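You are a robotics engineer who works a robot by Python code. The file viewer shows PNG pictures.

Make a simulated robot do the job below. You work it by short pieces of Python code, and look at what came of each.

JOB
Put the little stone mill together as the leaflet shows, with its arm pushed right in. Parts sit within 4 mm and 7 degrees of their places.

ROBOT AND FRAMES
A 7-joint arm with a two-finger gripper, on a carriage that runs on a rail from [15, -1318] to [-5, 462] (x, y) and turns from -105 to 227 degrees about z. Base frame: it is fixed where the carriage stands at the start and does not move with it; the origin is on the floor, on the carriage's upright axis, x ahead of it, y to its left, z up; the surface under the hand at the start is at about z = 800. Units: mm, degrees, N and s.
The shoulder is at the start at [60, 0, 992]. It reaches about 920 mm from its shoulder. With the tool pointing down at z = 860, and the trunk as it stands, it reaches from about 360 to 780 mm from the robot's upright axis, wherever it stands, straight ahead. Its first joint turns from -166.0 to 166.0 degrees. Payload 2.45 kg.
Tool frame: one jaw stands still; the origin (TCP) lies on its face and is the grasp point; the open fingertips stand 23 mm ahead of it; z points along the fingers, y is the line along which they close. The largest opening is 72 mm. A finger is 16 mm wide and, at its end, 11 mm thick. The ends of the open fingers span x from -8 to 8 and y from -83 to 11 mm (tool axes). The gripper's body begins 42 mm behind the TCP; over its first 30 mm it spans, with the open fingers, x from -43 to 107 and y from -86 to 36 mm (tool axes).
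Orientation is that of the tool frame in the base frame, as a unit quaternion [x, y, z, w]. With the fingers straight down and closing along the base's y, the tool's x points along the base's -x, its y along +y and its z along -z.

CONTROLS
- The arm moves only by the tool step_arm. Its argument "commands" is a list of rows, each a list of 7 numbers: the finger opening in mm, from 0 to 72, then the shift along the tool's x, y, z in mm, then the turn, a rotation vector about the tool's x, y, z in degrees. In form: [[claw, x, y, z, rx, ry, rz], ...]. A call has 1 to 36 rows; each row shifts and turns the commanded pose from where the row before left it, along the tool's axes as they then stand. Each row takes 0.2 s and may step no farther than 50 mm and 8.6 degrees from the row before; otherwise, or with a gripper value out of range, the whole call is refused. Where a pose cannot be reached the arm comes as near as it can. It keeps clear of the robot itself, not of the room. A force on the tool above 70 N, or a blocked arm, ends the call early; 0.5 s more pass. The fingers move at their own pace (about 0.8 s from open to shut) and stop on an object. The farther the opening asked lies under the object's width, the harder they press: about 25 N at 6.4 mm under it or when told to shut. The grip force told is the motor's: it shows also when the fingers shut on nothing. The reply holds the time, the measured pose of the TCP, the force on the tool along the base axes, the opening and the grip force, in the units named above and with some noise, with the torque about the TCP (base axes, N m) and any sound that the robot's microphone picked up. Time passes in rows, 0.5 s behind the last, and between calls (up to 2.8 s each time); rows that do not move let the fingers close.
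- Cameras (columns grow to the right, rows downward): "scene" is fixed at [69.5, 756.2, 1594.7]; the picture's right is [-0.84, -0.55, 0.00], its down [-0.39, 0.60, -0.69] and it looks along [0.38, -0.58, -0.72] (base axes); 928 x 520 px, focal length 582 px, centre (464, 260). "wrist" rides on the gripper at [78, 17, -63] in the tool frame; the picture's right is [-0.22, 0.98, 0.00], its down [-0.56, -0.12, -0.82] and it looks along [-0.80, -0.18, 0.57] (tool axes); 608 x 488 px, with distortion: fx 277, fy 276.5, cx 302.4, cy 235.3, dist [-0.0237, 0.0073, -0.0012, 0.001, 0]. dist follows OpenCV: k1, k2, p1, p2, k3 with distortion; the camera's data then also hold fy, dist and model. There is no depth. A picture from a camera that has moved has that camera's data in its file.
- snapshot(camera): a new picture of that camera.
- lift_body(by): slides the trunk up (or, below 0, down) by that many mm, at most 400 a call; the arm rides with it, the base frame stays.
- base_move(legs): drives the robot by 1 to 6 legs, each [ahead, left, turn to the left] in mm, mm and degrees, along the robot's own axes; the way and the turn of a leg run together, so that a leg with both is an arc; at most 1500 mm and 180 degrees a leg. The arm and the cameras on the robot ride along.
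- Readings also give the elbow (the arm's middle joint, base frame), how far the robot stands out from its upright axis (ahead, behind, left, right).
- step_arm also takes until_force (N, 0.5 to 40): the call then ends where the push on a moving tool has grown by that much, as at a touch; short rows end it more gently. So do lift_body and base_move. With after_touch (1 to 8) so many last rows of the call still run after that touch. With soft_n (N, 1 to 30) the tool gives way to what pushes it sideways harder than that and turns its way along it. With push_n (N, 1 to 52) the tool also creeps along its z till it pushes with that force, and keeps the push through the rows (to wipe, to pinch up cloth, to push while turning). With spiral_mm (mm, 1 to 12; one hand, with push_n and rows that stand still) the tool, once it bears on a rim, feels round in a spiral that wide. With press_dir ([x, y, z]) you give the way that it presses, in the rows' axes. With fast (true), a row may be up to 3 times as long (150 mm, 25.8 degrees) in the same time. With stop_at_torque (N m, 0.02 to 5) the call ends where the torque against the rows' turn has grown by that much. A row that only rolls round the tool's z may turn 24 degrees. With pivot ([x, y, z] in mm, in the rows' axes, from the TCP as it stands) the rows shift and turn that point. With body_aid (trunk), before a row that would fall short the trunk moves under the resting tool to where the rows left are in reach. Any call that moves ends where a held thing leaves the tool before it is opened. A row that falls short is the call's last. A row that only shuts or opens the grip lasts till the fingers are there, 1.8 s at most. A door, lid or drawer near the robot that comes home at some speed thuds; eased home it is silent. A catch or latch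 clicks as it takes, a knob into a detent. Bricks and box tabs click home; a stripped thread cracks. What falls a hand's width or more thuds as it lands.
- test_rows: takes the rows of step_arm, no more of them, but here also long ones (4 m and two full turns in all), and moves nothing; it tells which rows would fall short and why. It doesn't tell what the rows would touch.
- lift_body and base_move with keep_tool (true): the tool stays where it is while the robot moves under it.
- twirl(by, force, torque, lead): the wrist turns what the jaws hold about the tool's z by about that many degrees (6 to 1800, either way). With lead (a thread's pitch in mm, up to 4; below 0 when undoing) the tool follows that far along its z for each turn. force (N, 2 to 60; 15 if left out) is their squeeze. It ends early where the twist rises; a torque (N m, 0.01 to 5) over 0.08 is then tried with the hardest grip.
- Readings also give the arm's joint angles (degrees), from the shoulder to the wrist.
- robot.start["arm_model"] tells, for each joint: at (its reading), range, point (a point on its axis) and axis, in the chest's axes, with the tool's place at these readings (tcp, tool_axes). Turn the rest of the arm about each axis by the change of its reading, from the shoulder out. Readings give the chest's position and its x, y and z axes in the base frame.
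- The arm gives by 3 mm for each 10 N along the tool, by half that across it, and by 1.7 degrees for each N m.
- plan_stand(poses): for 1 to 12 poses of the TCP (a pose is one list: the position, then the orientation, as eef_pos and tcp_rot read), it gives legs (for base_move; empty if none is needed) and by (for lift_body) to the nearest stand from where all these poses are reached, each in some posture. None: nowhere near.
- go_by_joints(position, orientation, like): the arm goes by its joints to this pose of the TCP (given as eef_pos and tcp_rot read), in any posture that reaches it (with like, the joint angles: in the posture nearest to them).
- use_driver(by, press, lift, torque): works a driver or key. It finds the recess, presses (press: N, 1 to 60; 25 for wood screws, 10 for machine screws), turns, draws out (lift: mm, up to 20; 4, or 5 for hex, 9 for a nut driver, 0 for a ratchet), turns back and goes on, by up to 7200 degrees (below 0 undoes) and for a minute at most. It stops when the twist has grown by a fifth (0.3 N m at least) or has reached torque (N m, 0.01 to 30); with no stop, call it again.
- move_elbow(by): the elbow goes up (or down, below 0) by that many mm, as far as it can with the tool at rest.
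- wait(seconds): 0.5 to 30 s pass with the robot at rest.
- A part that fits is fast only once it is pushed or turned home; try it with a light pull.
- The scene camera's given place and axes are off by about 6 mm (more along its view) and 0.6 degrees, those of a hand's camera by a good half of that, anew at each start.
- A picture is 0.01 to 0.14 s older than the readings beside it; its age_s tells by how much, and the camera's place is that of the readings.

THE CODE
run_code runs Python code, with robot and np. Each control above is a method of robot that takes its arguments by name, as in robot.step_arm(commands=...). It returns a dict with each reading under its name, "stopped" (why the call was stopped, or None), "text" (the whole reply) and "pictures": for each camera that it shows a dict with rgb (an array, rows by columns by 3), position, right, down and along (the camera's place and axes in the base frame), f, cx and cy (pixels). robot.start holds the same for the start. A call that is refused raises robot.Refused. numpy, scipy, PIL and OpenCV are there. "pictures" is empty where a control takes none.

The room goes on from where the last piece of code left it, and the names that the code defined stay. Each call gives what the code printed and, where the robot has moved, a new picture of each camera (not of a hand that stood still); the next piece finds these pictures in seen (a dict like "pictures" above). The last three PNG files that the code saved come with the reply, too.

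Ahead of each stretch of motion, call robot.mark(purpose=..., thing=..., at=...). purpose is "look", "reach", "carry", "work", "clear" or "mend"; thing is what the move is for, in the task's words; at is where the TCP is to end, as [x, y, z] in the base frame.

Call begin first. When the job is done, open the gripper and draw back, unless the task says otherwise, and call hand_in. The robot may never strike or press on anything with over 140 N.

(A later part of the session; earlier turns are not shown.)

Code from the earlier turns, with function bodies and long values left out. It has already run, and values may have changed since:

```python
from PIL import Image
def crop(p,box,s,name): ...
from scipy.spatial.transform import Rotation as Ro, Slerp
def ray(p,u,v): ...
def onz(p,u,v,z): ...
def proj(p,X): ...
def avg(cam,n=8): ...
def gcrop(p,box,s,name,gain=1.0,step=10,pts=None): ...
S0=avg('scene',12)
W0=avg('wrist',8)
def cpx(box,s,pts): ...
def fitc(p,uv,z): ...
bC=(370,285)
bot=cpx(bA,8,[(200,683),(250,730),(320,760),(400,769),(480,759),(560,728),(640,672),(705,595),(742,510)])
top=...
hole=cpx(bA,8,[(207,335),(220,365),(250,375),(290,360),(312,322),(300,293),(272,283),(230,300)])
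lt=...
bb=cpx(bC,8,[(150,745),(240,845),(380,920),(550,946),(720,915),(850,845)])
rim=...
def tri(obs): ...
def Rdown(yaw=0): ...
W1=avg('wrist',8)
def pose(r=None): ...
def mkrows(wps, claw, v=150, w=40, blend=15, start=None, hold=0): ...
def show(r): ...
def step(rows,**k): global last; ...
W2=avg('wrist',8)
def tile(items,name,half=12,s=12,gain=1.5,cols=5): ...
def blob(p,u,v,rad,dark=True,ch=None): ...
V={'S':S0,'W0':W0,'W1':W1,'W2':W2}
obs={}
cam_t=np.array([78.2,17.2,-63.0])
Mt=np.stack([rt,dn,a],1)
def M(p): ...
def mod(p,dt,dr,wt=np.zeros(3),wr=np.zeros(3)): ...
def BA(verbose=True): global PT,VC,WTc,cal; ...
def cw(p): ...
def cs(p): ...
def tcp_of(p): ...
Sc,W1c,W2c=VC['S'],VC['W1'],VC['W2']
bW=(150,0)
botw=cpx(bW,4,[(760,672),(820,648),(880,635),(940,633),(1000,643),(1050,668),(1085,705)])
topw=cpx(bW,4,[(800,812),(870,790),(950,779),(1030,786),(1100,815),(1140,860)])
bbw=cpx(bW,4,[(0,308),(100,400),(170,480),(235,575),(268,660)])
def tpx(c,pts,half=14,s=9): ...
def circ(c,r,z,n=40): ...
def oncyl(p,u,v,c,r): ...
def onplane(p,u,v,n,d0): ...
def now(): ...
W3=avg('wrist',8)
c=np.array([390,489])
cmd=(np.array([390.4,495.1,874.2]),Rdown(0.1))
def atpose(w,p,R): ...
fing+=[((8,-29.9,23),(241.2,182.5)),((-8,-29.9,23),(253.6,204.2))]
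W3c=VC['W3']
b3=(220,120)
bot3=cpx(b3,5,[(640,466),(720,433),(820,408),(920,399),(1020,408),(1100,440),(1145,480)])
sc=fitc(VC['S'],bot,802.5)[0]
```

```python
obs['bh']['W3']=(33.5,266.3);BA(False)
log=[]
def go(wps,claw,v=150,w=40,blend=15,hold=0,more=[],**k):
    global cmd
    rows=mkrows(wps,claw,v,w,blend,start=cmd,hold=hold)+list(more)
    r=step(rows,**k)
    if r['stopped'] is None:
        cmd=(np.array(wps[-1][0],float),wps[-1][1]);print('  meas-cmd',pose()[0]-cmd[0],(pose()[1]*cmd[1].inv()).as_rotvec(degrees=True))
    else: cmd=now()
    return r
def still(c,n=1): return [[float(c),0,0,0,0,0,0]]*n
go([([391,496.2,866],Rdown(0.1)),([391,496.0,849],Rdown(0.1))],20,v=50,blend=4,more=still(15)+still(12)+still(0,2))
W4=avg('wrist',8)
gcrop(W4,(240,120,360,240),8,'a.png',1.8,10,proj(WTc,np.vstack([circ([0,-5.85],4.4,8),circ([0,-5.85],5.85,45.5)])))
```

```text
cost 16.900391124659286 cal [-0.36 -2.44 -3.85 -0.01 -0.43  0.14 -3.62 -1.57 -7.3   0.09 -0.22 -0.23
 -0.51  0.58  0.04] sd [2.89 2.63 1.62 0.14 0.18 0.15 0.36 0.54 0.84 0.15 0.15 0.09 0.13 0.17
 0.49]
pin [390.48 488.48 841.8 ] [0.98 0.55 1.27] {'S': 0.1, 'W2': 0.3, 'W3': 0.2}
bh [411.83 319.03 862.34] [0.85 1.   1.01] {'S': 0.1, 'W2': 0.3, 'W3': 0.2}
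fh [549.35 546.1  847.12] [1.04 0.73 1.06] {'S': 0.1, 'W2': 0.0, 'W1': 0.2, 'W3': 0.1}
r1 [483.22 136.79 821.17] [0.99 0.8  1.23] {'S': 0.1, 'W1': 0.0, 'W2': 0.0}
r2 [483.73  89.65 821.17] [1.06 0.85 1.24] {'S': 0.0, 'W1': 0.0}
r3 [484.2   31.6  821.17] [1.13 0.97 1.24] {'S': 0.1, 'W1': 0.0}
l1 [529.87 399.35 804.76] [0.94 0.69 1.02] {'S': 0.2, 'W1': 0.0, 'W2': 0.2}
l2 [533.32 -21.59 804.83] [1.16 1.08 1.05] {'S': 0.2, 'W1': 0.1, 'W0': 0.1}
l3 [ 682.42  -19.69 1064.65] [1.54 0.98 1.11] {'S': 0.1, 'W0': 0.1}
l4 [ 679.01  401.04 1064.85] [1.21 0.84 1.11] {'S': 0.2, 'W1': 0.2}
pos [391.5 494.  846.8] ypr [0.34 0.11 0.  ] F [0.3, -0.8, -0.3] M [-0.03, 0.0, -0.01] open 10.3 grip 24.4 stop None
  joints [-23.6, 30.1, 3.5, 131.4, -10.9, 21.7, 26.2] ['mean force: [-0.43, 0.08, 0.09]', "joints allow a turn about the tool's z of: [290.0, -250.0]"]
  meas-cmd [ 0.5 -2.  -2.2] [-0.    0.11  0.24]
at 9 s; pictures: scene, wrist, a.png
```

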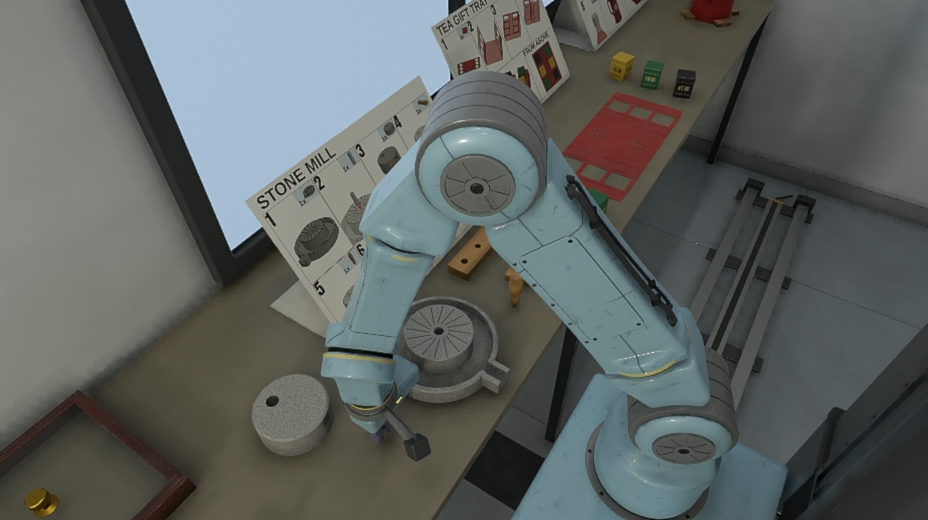

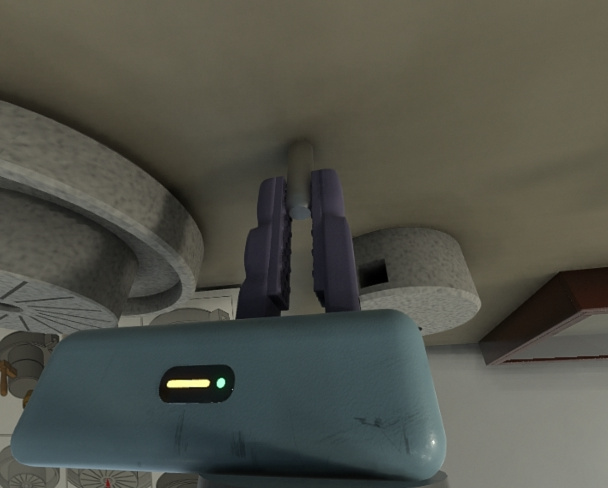

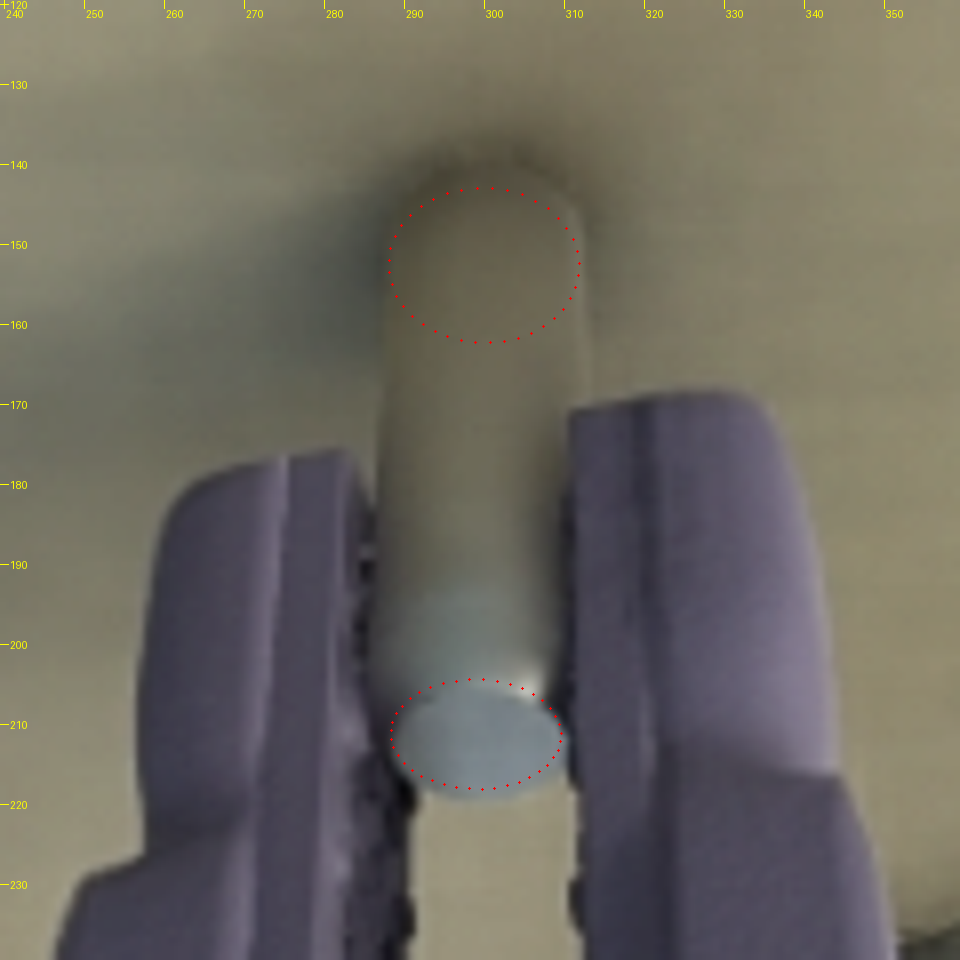

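```python
V['W4']=atpose(W4,*cmd); print(tcp_of(W4)[0])
robot.mark(purpose='carry',thing='pin into the base',at=[412,324.6,890])
go([([391,496,925],Rdown(0.1)),([412,324.6,935],Rdown(0.1)),([412,324.6,918],Rdown(0.1))],0,v=150,blend=12,hold=1)
W5=avg('wrist',8);S5=avg('scene',4);V['W5']=atpose(W5,*cmd);print(tcp_of(W5)[0])
w=cw(V['W5'])
gcrop(W5,(255,100,345,190),11,'a.png',1.6,10,np.vstack([proj(WTc,circ([0.3,-5.6],5.9,45.8)),proj(w,circ(PT['bh'],8,862.3))]))
print({n:proj(w,PT[n])[0] for n in PT})
```

```text
[392.38 495.08 849.08]
pos [412.  324.5 915.4] ypr [0.23 0.11 0.  ] F [-0.9, -0.8, -0.9] M [0.0, 0.03, 0.01] open 10.3 grip 25.3 stop None
  joints [2.8, 18.9, 2.5, 132.6, -10.2, 33.2, -7.5] ["joints allow a turn about the tool's z of: [330.0, -210.0]"]
  meas-cmd [ 0.  -0.1 -2.6] [-0.    0.11  0.13]
[411.32 323.84 917.9 ]
{'pin': array([722.49, -22.41]), 'bh': array([300.67, 139.88]), 'fh': array([614.03, 220.63]), 'r1': array([127.27, 212.87]), 'r2': array([ 86.41, 219.76]), 'r3': array([ 39.93, 227.46]), 'l1': array([414.55, 192.46]), 'l2': array([ 51.94, 245.58]), 'l3': array([ 58.02, 510.4 ]), 'l4': array([467.3 , 545.12])}
at 12 s; pictures: scene, wrist, a.png
```

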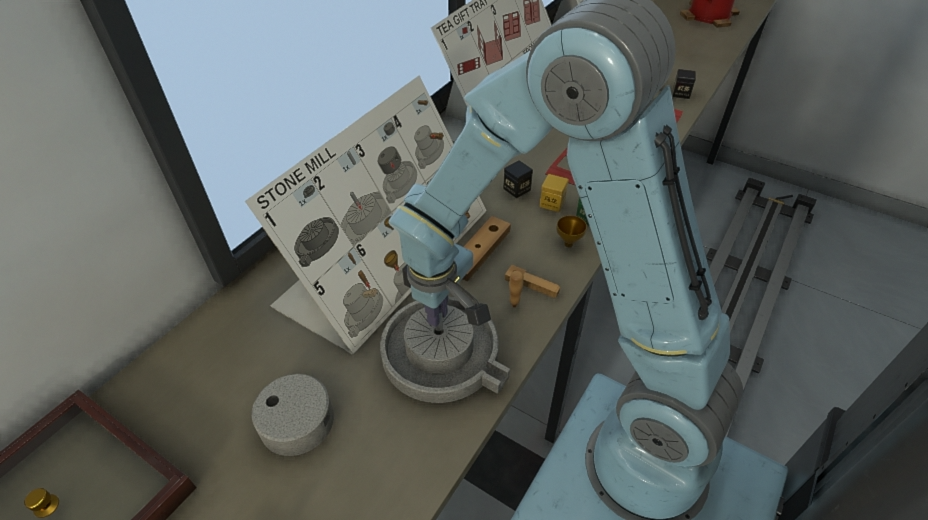

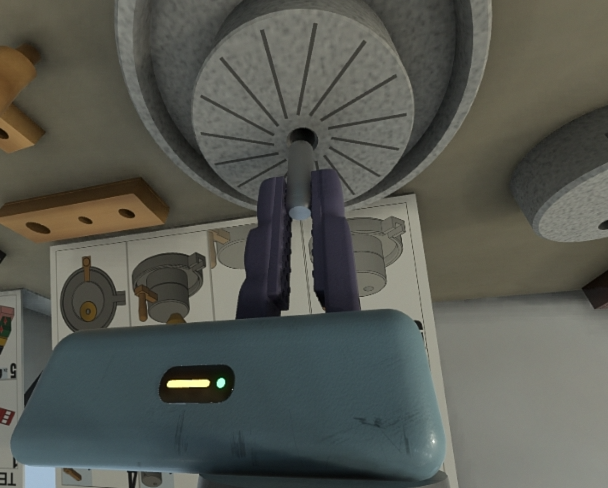

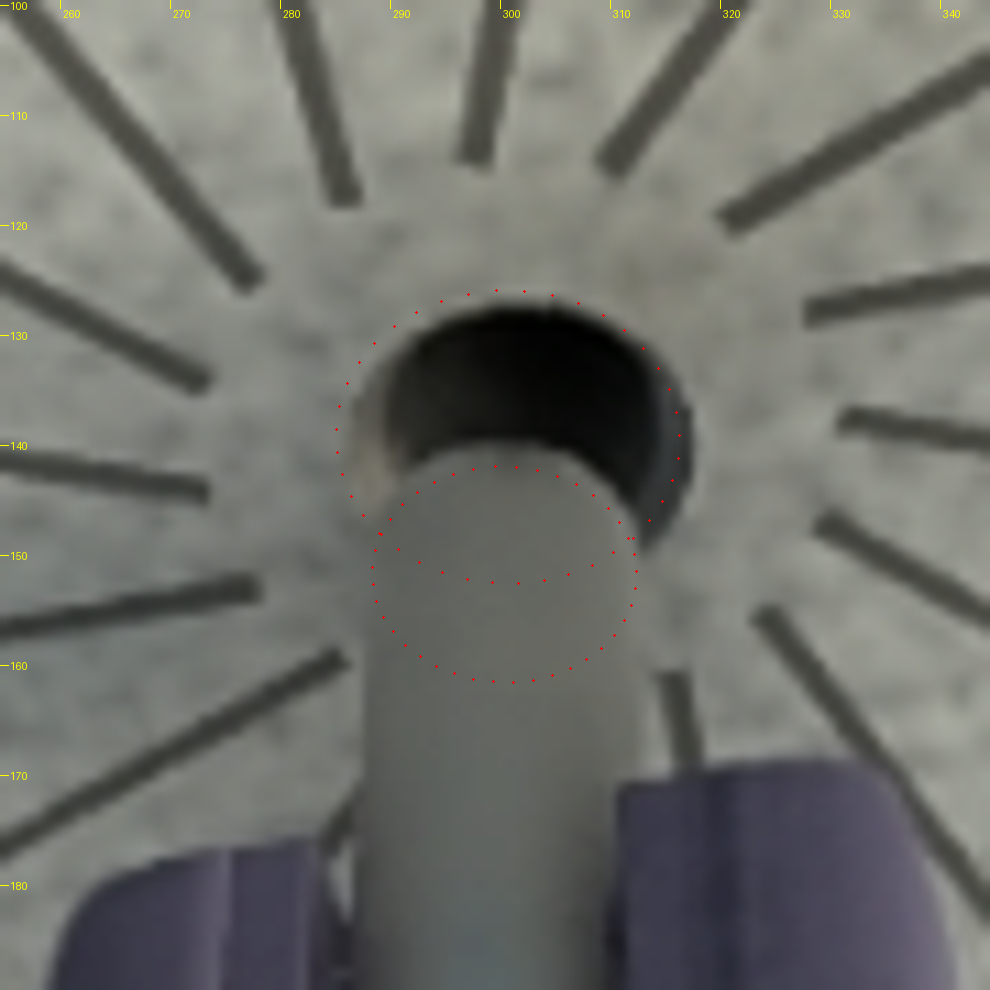

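```python
go([([412.8,325,913],Rdown(0.1)),([412.8,325,886],Rdown(0.1))],0,v=14,blend=2,until_force=7)
W6=avg('wrist',6);print(tcp_of(W6)[0])
gcrop(W6,(240,130,360,240),8,'a.png',1.6,10)
```

```text
pos [414.4 324.5 905.4] ypr [0.34 0.11 0.  ] F [0.2, -0.1, -0.2] M [0.02, 0.02, 0.03] open 0.1 grip 20.3 stop stopped in row 7: the held thing left the tool; the commanded pose is now the measured one
  joints [2.6, 20.4, 2.4, 132.9, -9.8, 31.1, -6.6] ["joints allow a turn about the tool's z of: [330.0, -210.0]", 'stopped in row 7: the held thing left the tool; the commanded pose is now the measured one']
[413.   323.77 906.4 ]
at 14 s; pictures: scene, wrist, a.png
```

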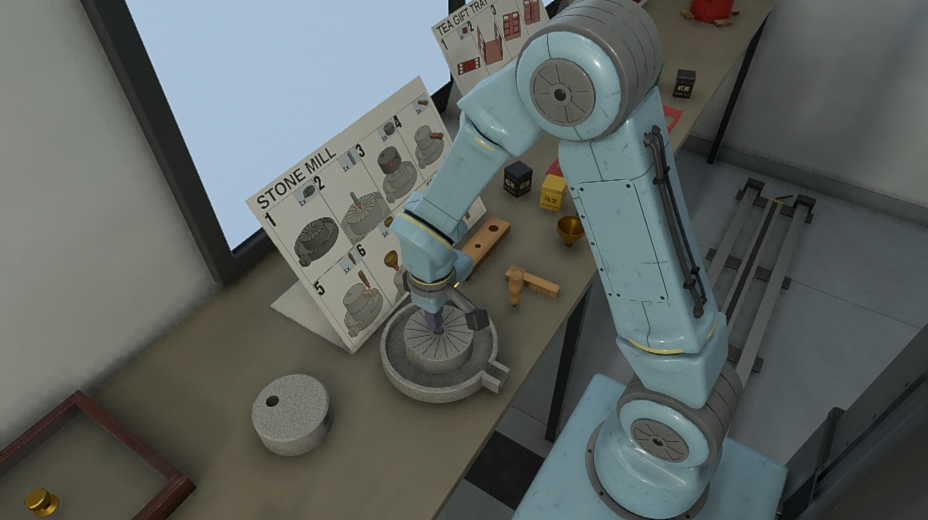

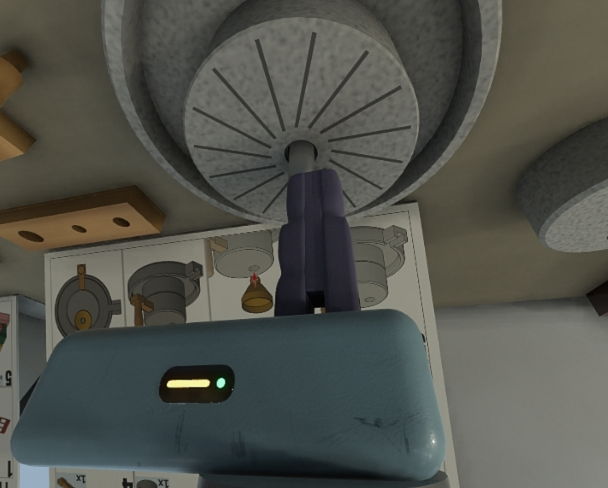

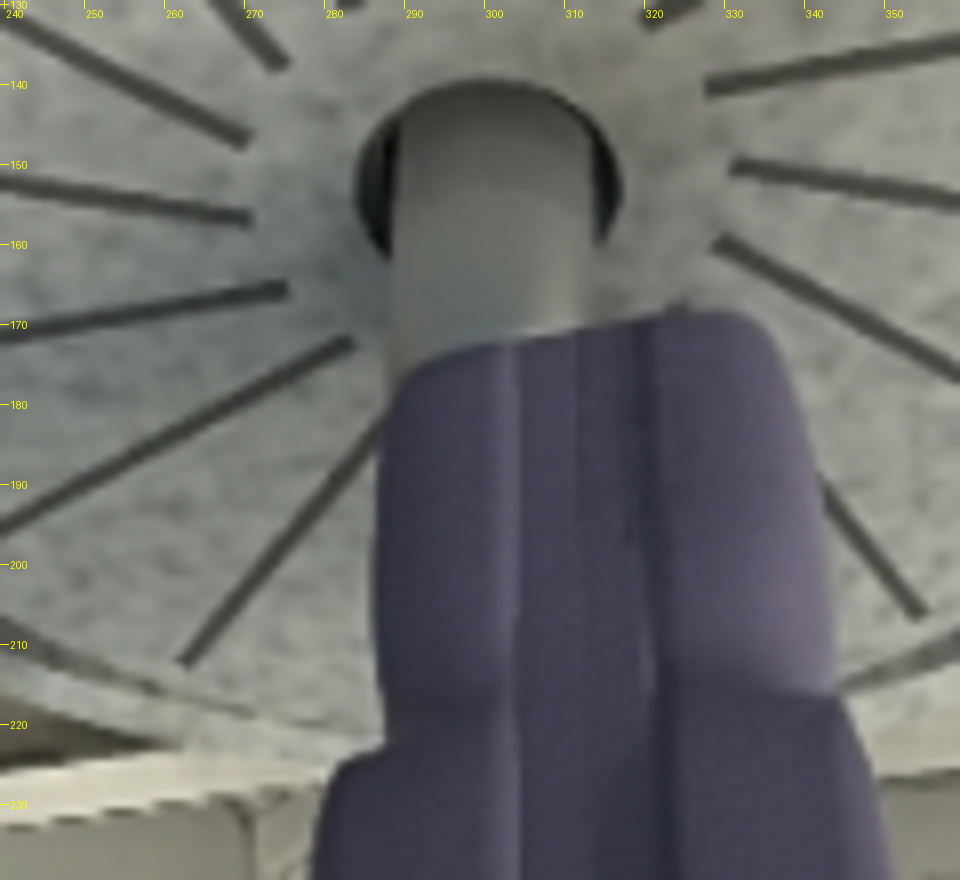

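```python
cmd=(np.array([412.9,324.7,906.0]),Rdown(0.15))
Rg=Rdown(109.5)
pg=np.array([549.4,546.1,886])-Rg.apply([0,5.3,0])
wps=[([413,330,945],Rdown(8)),([*pg[:2],945],Rdown(105)),(pg,Rg)]
rows=mkrows(wps,34,v=160,w=36,start=cmd);print(len(rows))
def test(wps,start=None,claw=30):
    p,R=start or cmd;rows=[]
    for q,Q in wps:
        q=np.array(q,float);rows.append([claw,*map(float,R.inv().apply(q-p)),*map(float,(R.inv()*Q).as_rotvec(degrees=True))]);p,R=q,Q
    print(robot.test_rows(commands=rows)['text'])
test(wps+[([*pg[:2],847],Rg),([*pg[:2],950],Rg),([413,354,950],Rdown(177.4)),([413,354,905],Rdown(177.4))])
Sc=VC['S']
for z in (828,832,836):print(z,fitc(Sc,rim,z)[0],[onz(Sc,*cpx(bC,8,[pt])[0],z)[:2] for pt in[(895,718),(1030,800),(1117,670),(990,595)]])
```

```text
19
every row is in reach
828 [415.69 316.32  95.5 ] [array([323.49, 330.91]), array([292.25, 332.34]), array([293.03, 298.11]), array([322.82, 296.68])]
832 [413.9  318.61  95.01] [array([322.17, 333.12]), array([291.09, 334.55]), array([291.87, 300.49]), array([321.51, 299.07])]
836 [412.1  320.9   94.51] [array([320.86, 335.33]), array([289.93, 336.75]), array([290.71, 302.87]), array([320.19, 301.46])]
at 14 s; pictures: scene, wrist
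```

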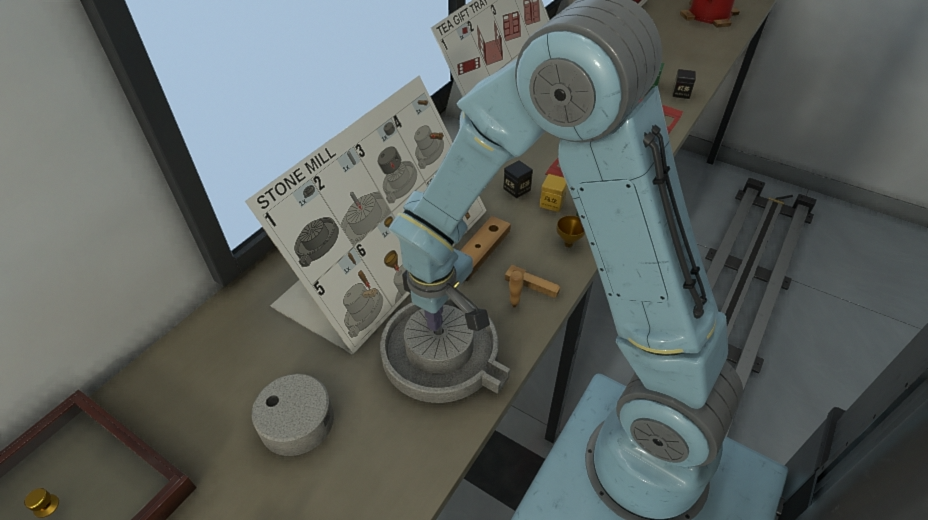

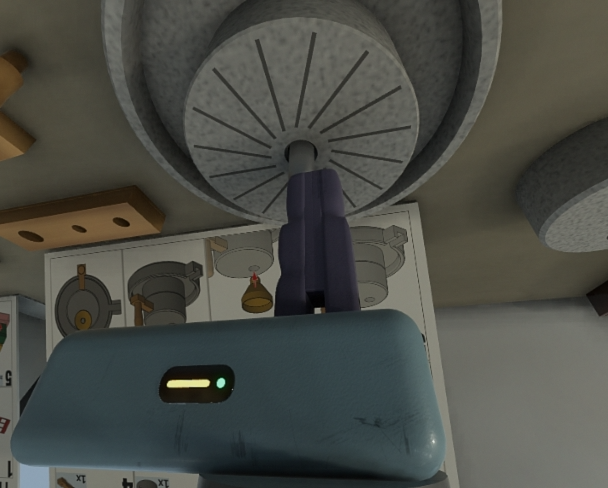

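```python
robot.mark(purpose='reach',thing='upper stone',at=[float(pg[0]),float(pg[1]),848])
go(wps,lambda s:0 if s<.08 else 32,v=160,w=36,hold=1)
W7=avg('wrist',8);S7=avg('scene',8);V['W7']=atpose(W7,*cmd);print(tcp_of(W7)[0]-cmd[0])
w=cw(V['W7'])
gcrop(W7,(220,50,520,260),4.5,'a.png',1.4,10,np.vstack([proj(w,circ(PT['fh'],9.75,847.1)),proj(w,circ([521.5,537],54.5,845))]))
gcrop(S7,(418,305,458,345),20,'b.png',1.4,5,np.vstack([proj(VC['S'],circ(PT['bh'],4.4,880))]))
```

```text
pos [554.1 548.1 884.9] ypr [109.79   0.03  -0.16] F [0.0, 0.0, -0.2] M [-0.01, -0.02, 0.01] open 31.7 grip 0.1 stop None
  joints [-6.5, 43.4, 26.3, 95.7, -39.3, 54.5, -80.1] ["joints allow a turn about the tool's z of: [360.0, -100.0]"]
  meas-cmd [-0.3   0.23 -1.1 ] [ 0.03 -0.16  0.29]
[-1.08  1.    0.07]
at 18 s; pictures: scene, wrist, a.png, b.png
```

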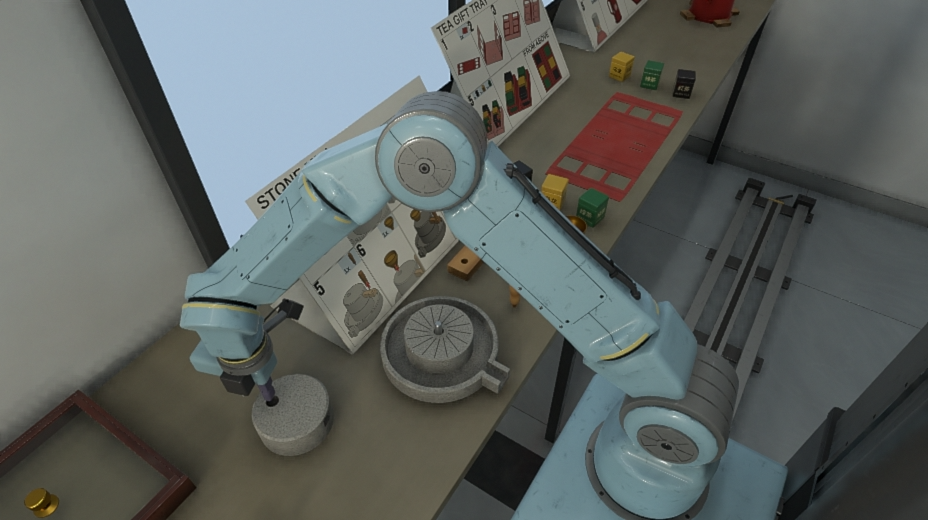

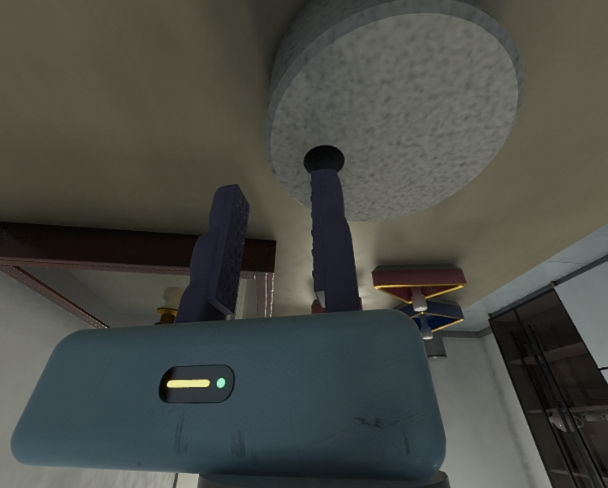

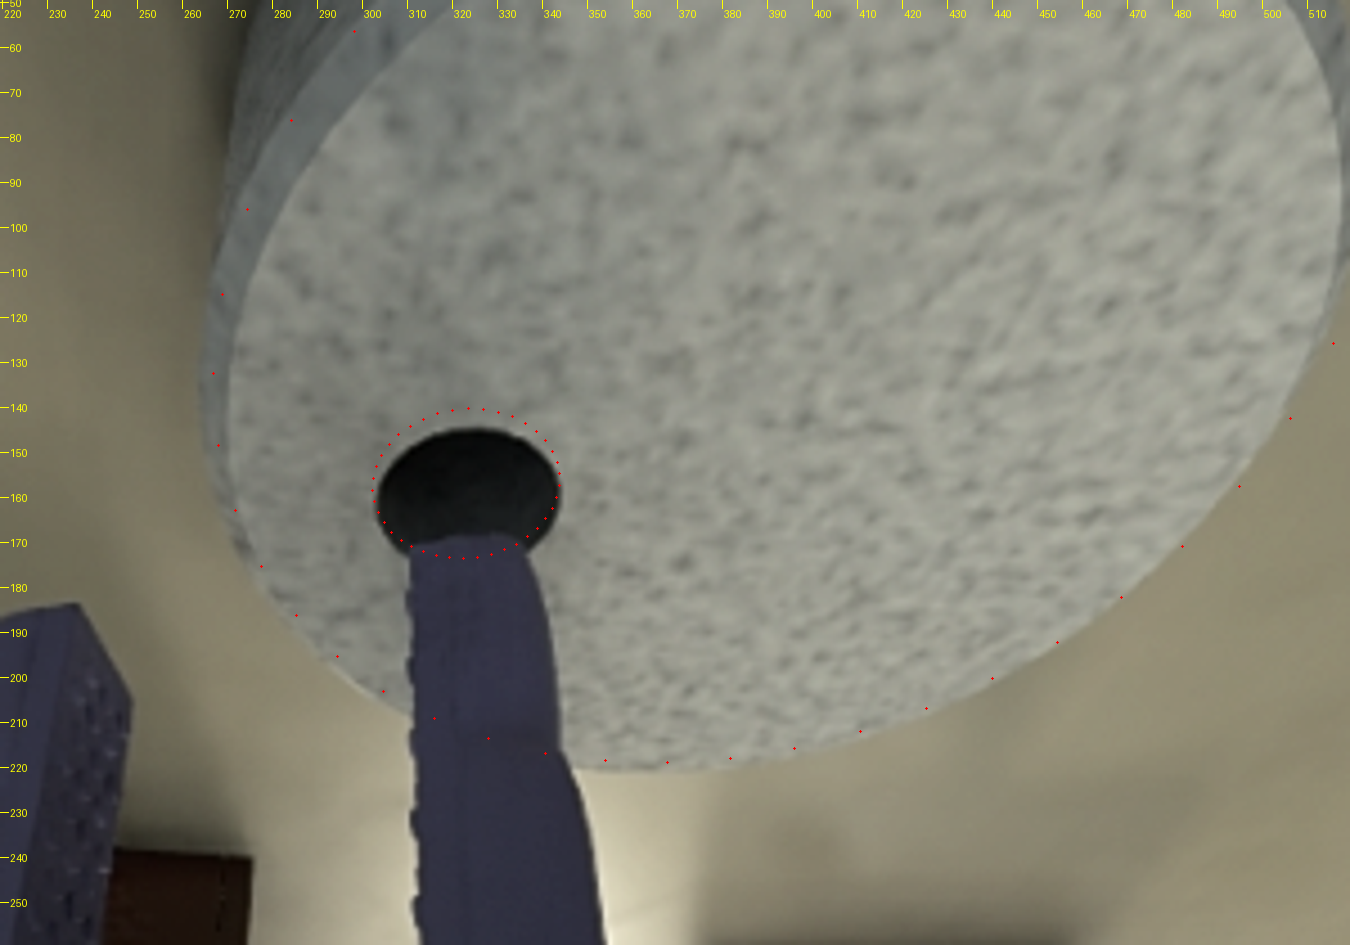

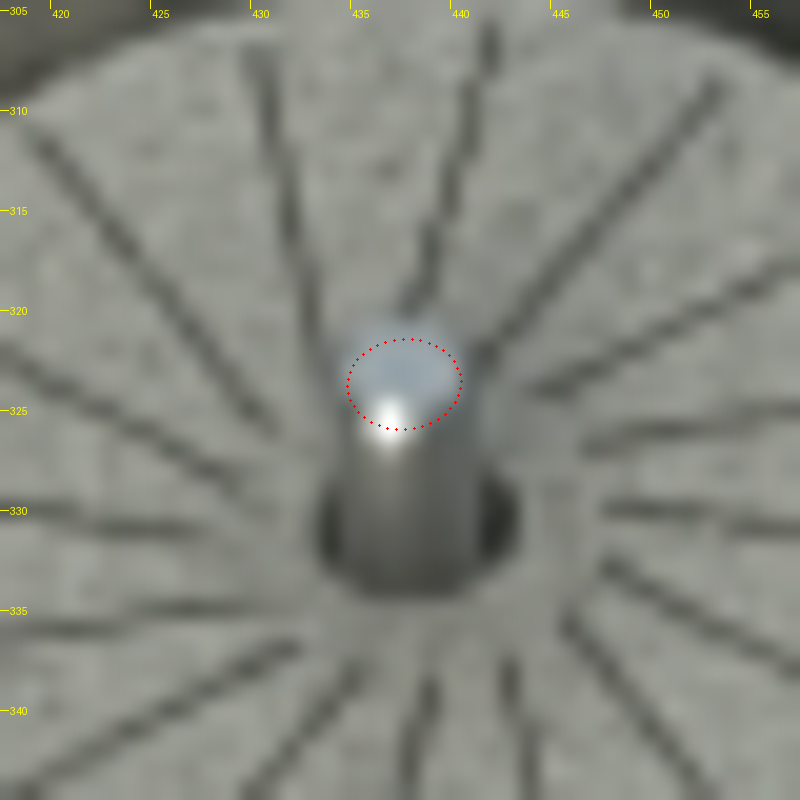

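```python
from scipy.ndimage import map_coordinates,gaussian_filter
def edges(p,cam,c,r,z,angs,span=2.5,sign=0,sig=.6):
    g=gaussian_filter(p['rgb'].astype(float).mean(2),sig);out=[]
    for a in np.radians(angs):
        rr=np.linspace(r-span,r+span,81);X=np.stack([c[0]+rr*np.cos(a),c[1]+rr*np.sin(a),np.full(81,z)],1);uv=proj(cam,X)
        if uv.min()<1 or uv[:,0].max()>g.shape[1]-2: continue
        d=np.gradient(map_coordinates(g,[uv[:,1],uv[:,0]],order=3));i=np.argmax(d*sign if sign else abs(d))
        if 2<i<78: out.append(tuple(uv[i]))
    return out
e_h=edges(W7,WTc,[-2,5.5],9.6,39,np.arange(-105,115,10),sign=1)
e_t=edges(W7,WTc,[-1.5,34],51.5,39,np.r_[np.arange(-110,60,8)],sign=-1)+edges(W7,WTc,[-1.5,34],51.5,39,np.arange(130,195,6),sign=0)
for z in(38,39,40): print(z,fitc(WTc,e_h,z),fitc(WTc,e_t,z))
h=fitc(WTc,e_h,39)[0];obs['fh']['W7']=tuple(proj(WTc,[h[0],h[1],39])[0])
obs['bh']['W5']=(301.7,140.5)
obs['r1']['W5']=blob(W5,127,213,11);obs['r2']['W5']=blob(W5,86,220,10);obs['r3']['W5']=blob(W5,38,228,16)
obs['l1']['W5']=(415.3,193.2);obs['l2']['W5']=(50.3,246.6);obs['pin']['W4']=(299.4,212.4);del obs['pin']['W4'];V.pop('W4',None)
tile([(V['W5'],*obs[n]['W5'],n) for n in obs if 'W5' in obs[n]],'b.png',half=14,s=9,cols=6)
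BA()
gcrop(W7,(250,0,540,230),4.5,'a.png',1.4,10,e_h+e_t)
```

```text
38 (array([-1.55,  5.32,  9.66]), np.float64(0.046059238378703564)) (array([-0.53, 33.53, 51.13]), np.float64(0.9680795429568629))
39 (array([-2.39,  5.23,  9.75]), np.float64(0.04650255754835407)) (array([-1.36, 33.7 , 51.62]), np.float64(0.9773972875450381))
40 (array([-3.23,  5.13,  9.85]), np.float64(0.04694587671800358)) (array([-2.19, 33.88, 52.11]), np.float64(0.9867150321332094))
cost 23.85038032925478 cal [-0.19 -2.6  -4.74 -0.03 -0.44  0.17 -3.77 -1.4  -8.01  0.12 -0.09 -0.2
 -0.47  0.65  0.05] sd [2.66 2.47 1.41 0.14 0.16 0.14 0.31 0.51 0.58 0.12 0.11 0.07 0.12 0.16
 0.49]
W0 [-0.1   0.11  0.06  0.01  0.02  0.02]
W1 [ 0.02  0.04  0.13 -0.02 -0.01 -0.02]
W2 [-0.49  0.83  0.32  0.03 -0.01 -0.1 ]
W3 [ 0.41 -0.41  0.15 -0.05 -0.03  0.04]
W5 [ 0.27 -0.14 -0.67  0.02  0.02  0.08]
W7 [-0.13 -0.22 -0.15 -0.02  0.01  0.01]
pin [389.97 489.01 842.63] [0.8  0.42 1.15] {'S': 0.2, 'W2': 0.3, 'W3': 0.2}
bh [411.36 319.92 863.05] [0.56 0.39 0.79] {'S': 0.3, 'W2': 0.2, 'W3': 0.2, 'W5': 0.1}
fh [548.58 546.8  848.2 ] [0.44 0.44 0.74] {'S': 0.1, 'W2': 0.1, 'W1': 0.2, 'W3': 0.0, 'W7': 0.1}
r1 [482.85 137.27 821.21] [0.8  0.59 0.93] {'S': 0.1, 'W1': 0.1, 'W2': 0.2, 'W5': 0.1}
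r2 [483.21  90.01 821.21] [0.86 0.68 0.94] {'S': 0.1, 'W1': 0.1, 'W5': 0.1}
r3 [483.56  31.79 821.23] [0.93 0.81 0.95] {'S': 0.2, 'W1': 0.2, 'W5': 0.3}
l1 [529.04 400.29 805.9 ] [0.59 0.4  0.82] {'S': 0.2, 'W1': 0.2, 'W2': 0.3, 'W5': 0.2}
l2 [532.6  -20.33 805.98] [0.97 0.77 0.86] {'S': 0.3, 'W1': 0.2, 'W0': 0.1, 'W5': 0.2}
l3 [ 681.52  -18.84 1065.38] [1.43 0.74 0.94] {'S': 0.1, 'W0': 0.1}
l4 [ 678.46  401.52 1065.58] [1.   0.62 0.92] {'S': 0.2, 'W1': 0.3}
at 18 s; pictures: b.png, a.png
```

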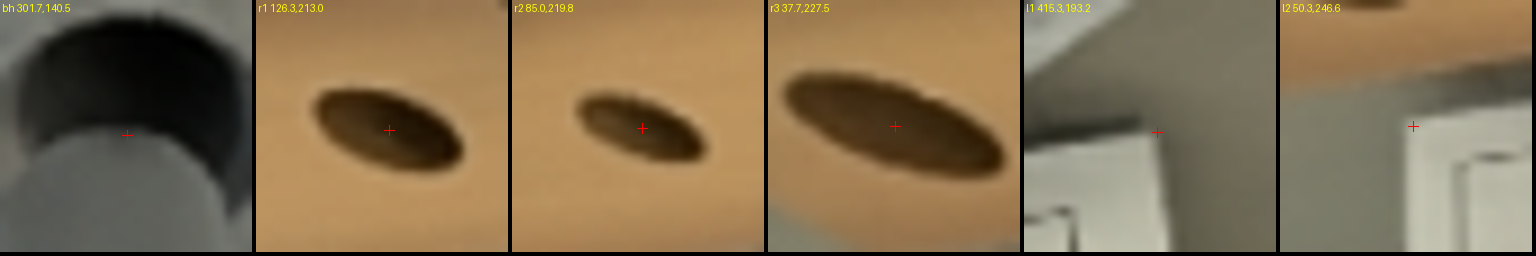

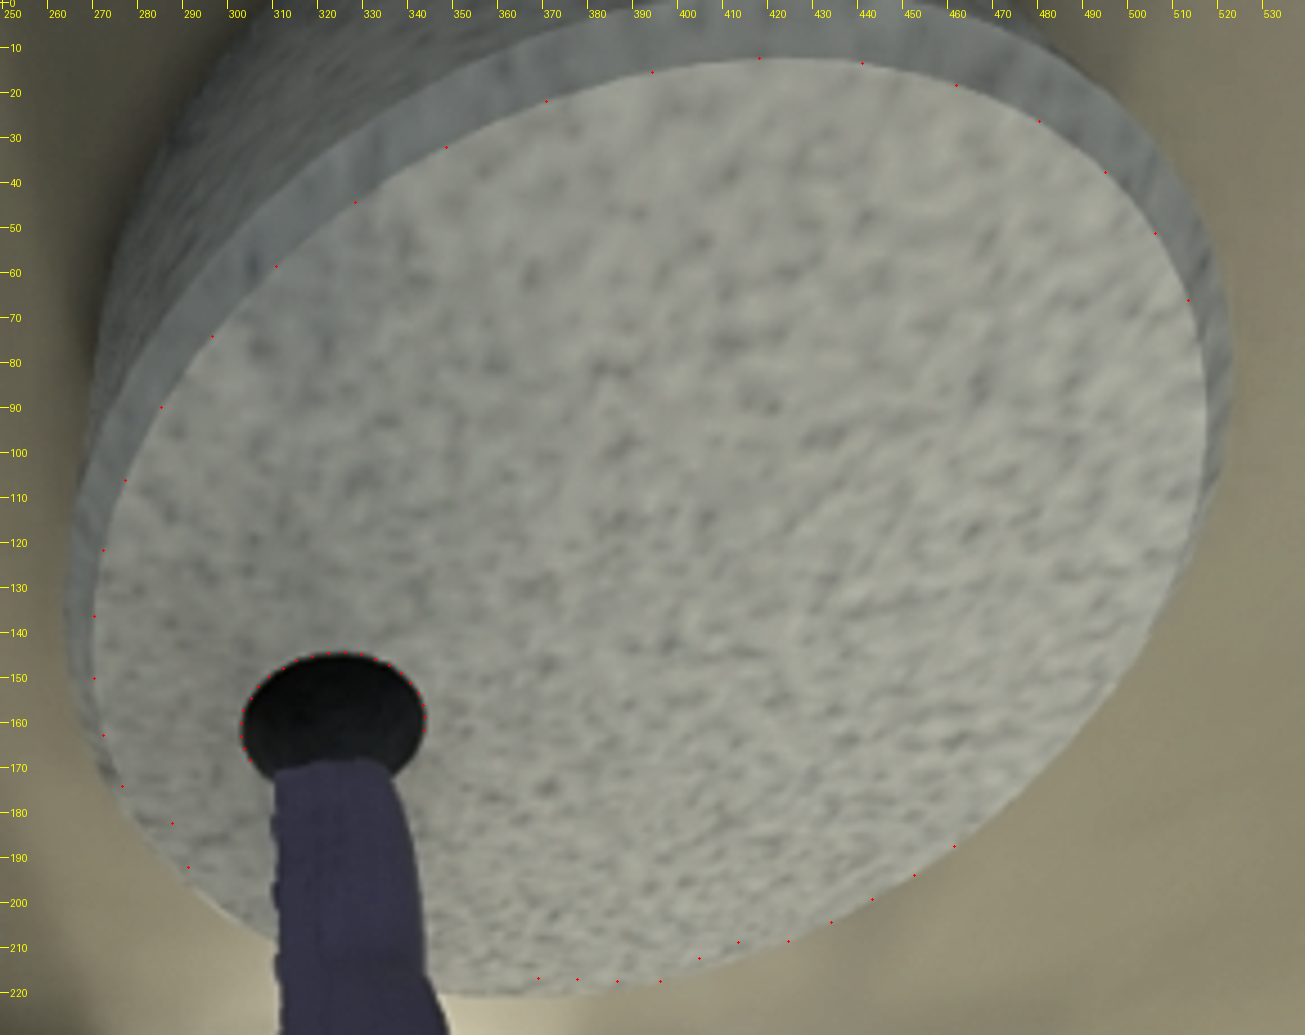

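```python
obs['l1']['W5']=(414.8,193.2);obs['l2']['W5']=(49.6,246.3);BA(False)
zt=cmd[0][2]-PT['fh'][2]-.1
h=fitc(WTc,e_h,zt)[0];t=fitc(WTc,e_t[:18]+cpx((250,0),4.5,[(520,996),(800,930),(1000,800)]),zt);print(zt,h,t)
p1=cmd[0]+cmd[1].apply([h[0],h[1]-5.6,0])
go([([*p1[:2],875],Rg),([*p1[:2],848],Rg)],32,v=15,blend=2,until_force=6)
W8=avg('wrist',6);print(tcp_of(W8)[0])
gcrop(W8,(260,140,380,260),8,'a.png',1.6,10)
```

```text
cost 22.76081707451067 cal [-0.02 -2.45 -4.58 -0.02 -0.45  0.17 -3.85 -1.44 -8.02  0.11 -0.06 -0.21
 -0.46  0.65  0.05] sd [2.65 2.47 1.41 0.14 0.16 0.14 0.31 0.51 0.58 0.12 0.11 0.07 0.12 0.16
 0.49]
pin [390.04 488.95 842.52] [0.8  0.41 1.15] {'S': 0.2, 'W2': 0.3, 'W3': 0.2}
bh [411.38 320.02 863.09] [0.56 0.39 0.78] {'S': 0.3, 'W2': 0.2, 'W3': 0.2, 'W5': 0.1}
fh [548.61 546.84 848.21] [0.43 0.44 0.74] {'S': 0.1, 'W2': 0.1, 'W1': 0.2, 'W3': 0.0, 'W7': 0.1}
r1 [483.04 137.39 821.24] [0.8  0.59 0.92] {'S': 0.1, 'W1': 0.2, 'W2': 0.2, 'W5': 0.0}
r2 [483.43  90.15 821.24] [0.86 0.67 0.93] {'S': 0.1, 'W1': 0.0, 'W5': 0.0}
r3 [483.82  31.95 821.26] [0.93 0.8  0.94] {'S': 0.2, 'W1': 0.1, 'W5': 0.2}
l1 [529.16 400.28 805.83] [0.59 0.4  0.81] {'S': 0.2, 'W1': 0.2, 'W2': 0.3, 'W5': 0.2}
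l2 [532.61 -20.4  805.95] [0.97 0.77 0.85] {'S': 0.2, 'W1': 0.2, 'W0': 0.1, 'W5': 0.1}
l3 [ 681.64  -18.77 1065.35] [1.43 0.74 0.94] {'S': 0.1, 'W0': 0.1}
l4 [ 678.5   401.59 1065.57] [1.   0.62 0.92] {'S': 0.2, 'W1': 0.3}
37.693279811323485 [-1.21  5.56  9.68] (array([-0.51, 33.48, 51.33]), np.float64(0.5840775840908716))
pos [553.8 549.6 847.3] ypr [109.79   0.03  -0.16] F [-0.2, 0.0, -0.3] M [-0.01, -0.05, 0.03] open 31.7 grip 0.1 stop None
  joints [-7.6, 46.9, 24.8, 96.4, -39.9, 49.6, -76.8] ["joints allow a turn about the tool's z of: [360.0, -110.0]"]
  meas-cmd [-0.22  0.57 -0.7 ] [ 0.03 -0.16  0.29]
[554.37 549.63 847.48]
at 22 s; pictures: scene, wrist, a.png
```

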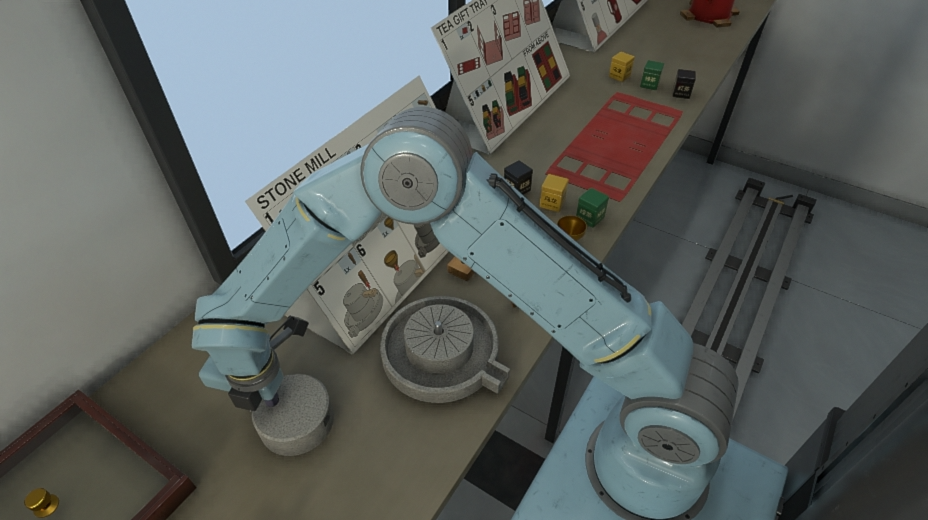

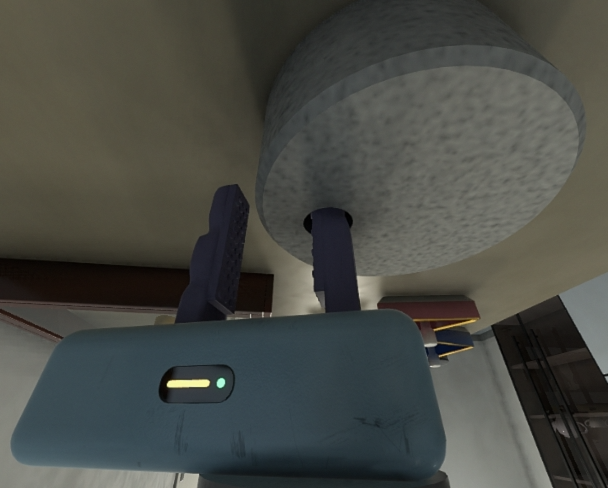

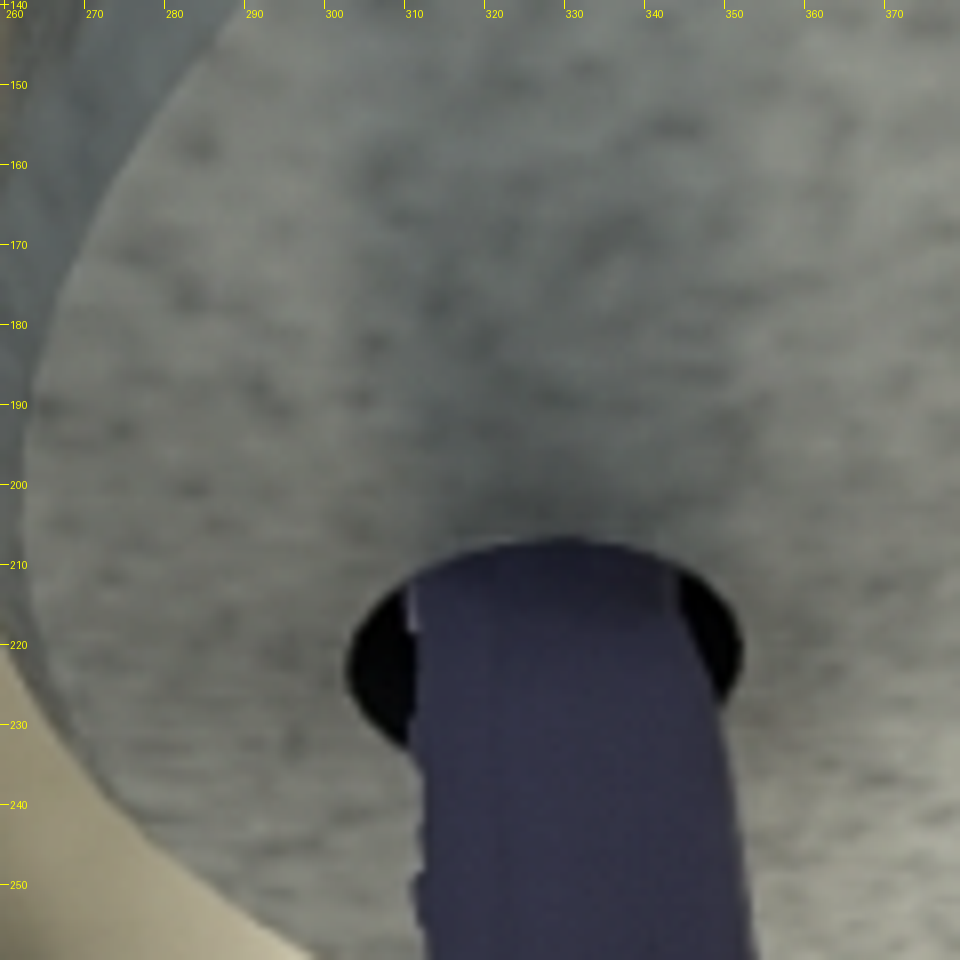

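```python
step(still(24)+still(0,3))
W9=avg('wrist',6)
robot.mark(purpose='carry',thing='upper stone onto the pin',at=[413,353,908])
go([([*p1[:2],864],Rg)],0,v=25,hold=2)
W10=avg('wrist',6);S10=avg('scene',6);print(tcp_of(W10)[0])
Image.fromarray(np.clip(np.vstack([W9['rgb'][:310,200:],W10['rgb'][:310,200:]])*1.5,0,255).astype(np.uint8)).resize((816,1240),Image.BICUBIC).save('a.png')
gcrop(S10,(220,350,360,470),7,'b.png',1.4)
```

```text
pos [555.9 549.9 846.6] ypr [109.63   0.03  -0.16] F [4.1, 1.5, 0.1] M [-0.1, 0.02, 0.0] open 17.0 grip 24.5 stop None
  joints [-7.6, 47.0, 24.8, 96.2, -40.0, 49.7, -77.0] ['mean force: [2.05, 1.17, 0.04]', "joints allow a turn about the tool's z of: [360.0, -110.0]"]
pos [554.  549.7 863.2] ypr [109.79  -0.04  -0.25] F [0.5, 0.0, -11.7] M [0.15, -0.36, 0.0] open 17.0 grip 25.1 stop None
  joints [-7.0, 45.1, 25.6, 96.5, -39.5, 51.5, -78.2] ['mean force: [-0.03, -0.07, -11.34]', "joints allow a turn about the tool's z of: [360.0, -110.0]"]
  meas-cmd [-0.02  0.67 -0.8 ] [ 0.12 -0.23  0.29]
[552.68 549.43 864.96]
at 25 s; pictures: scene, wrist, a.png, b.png
```

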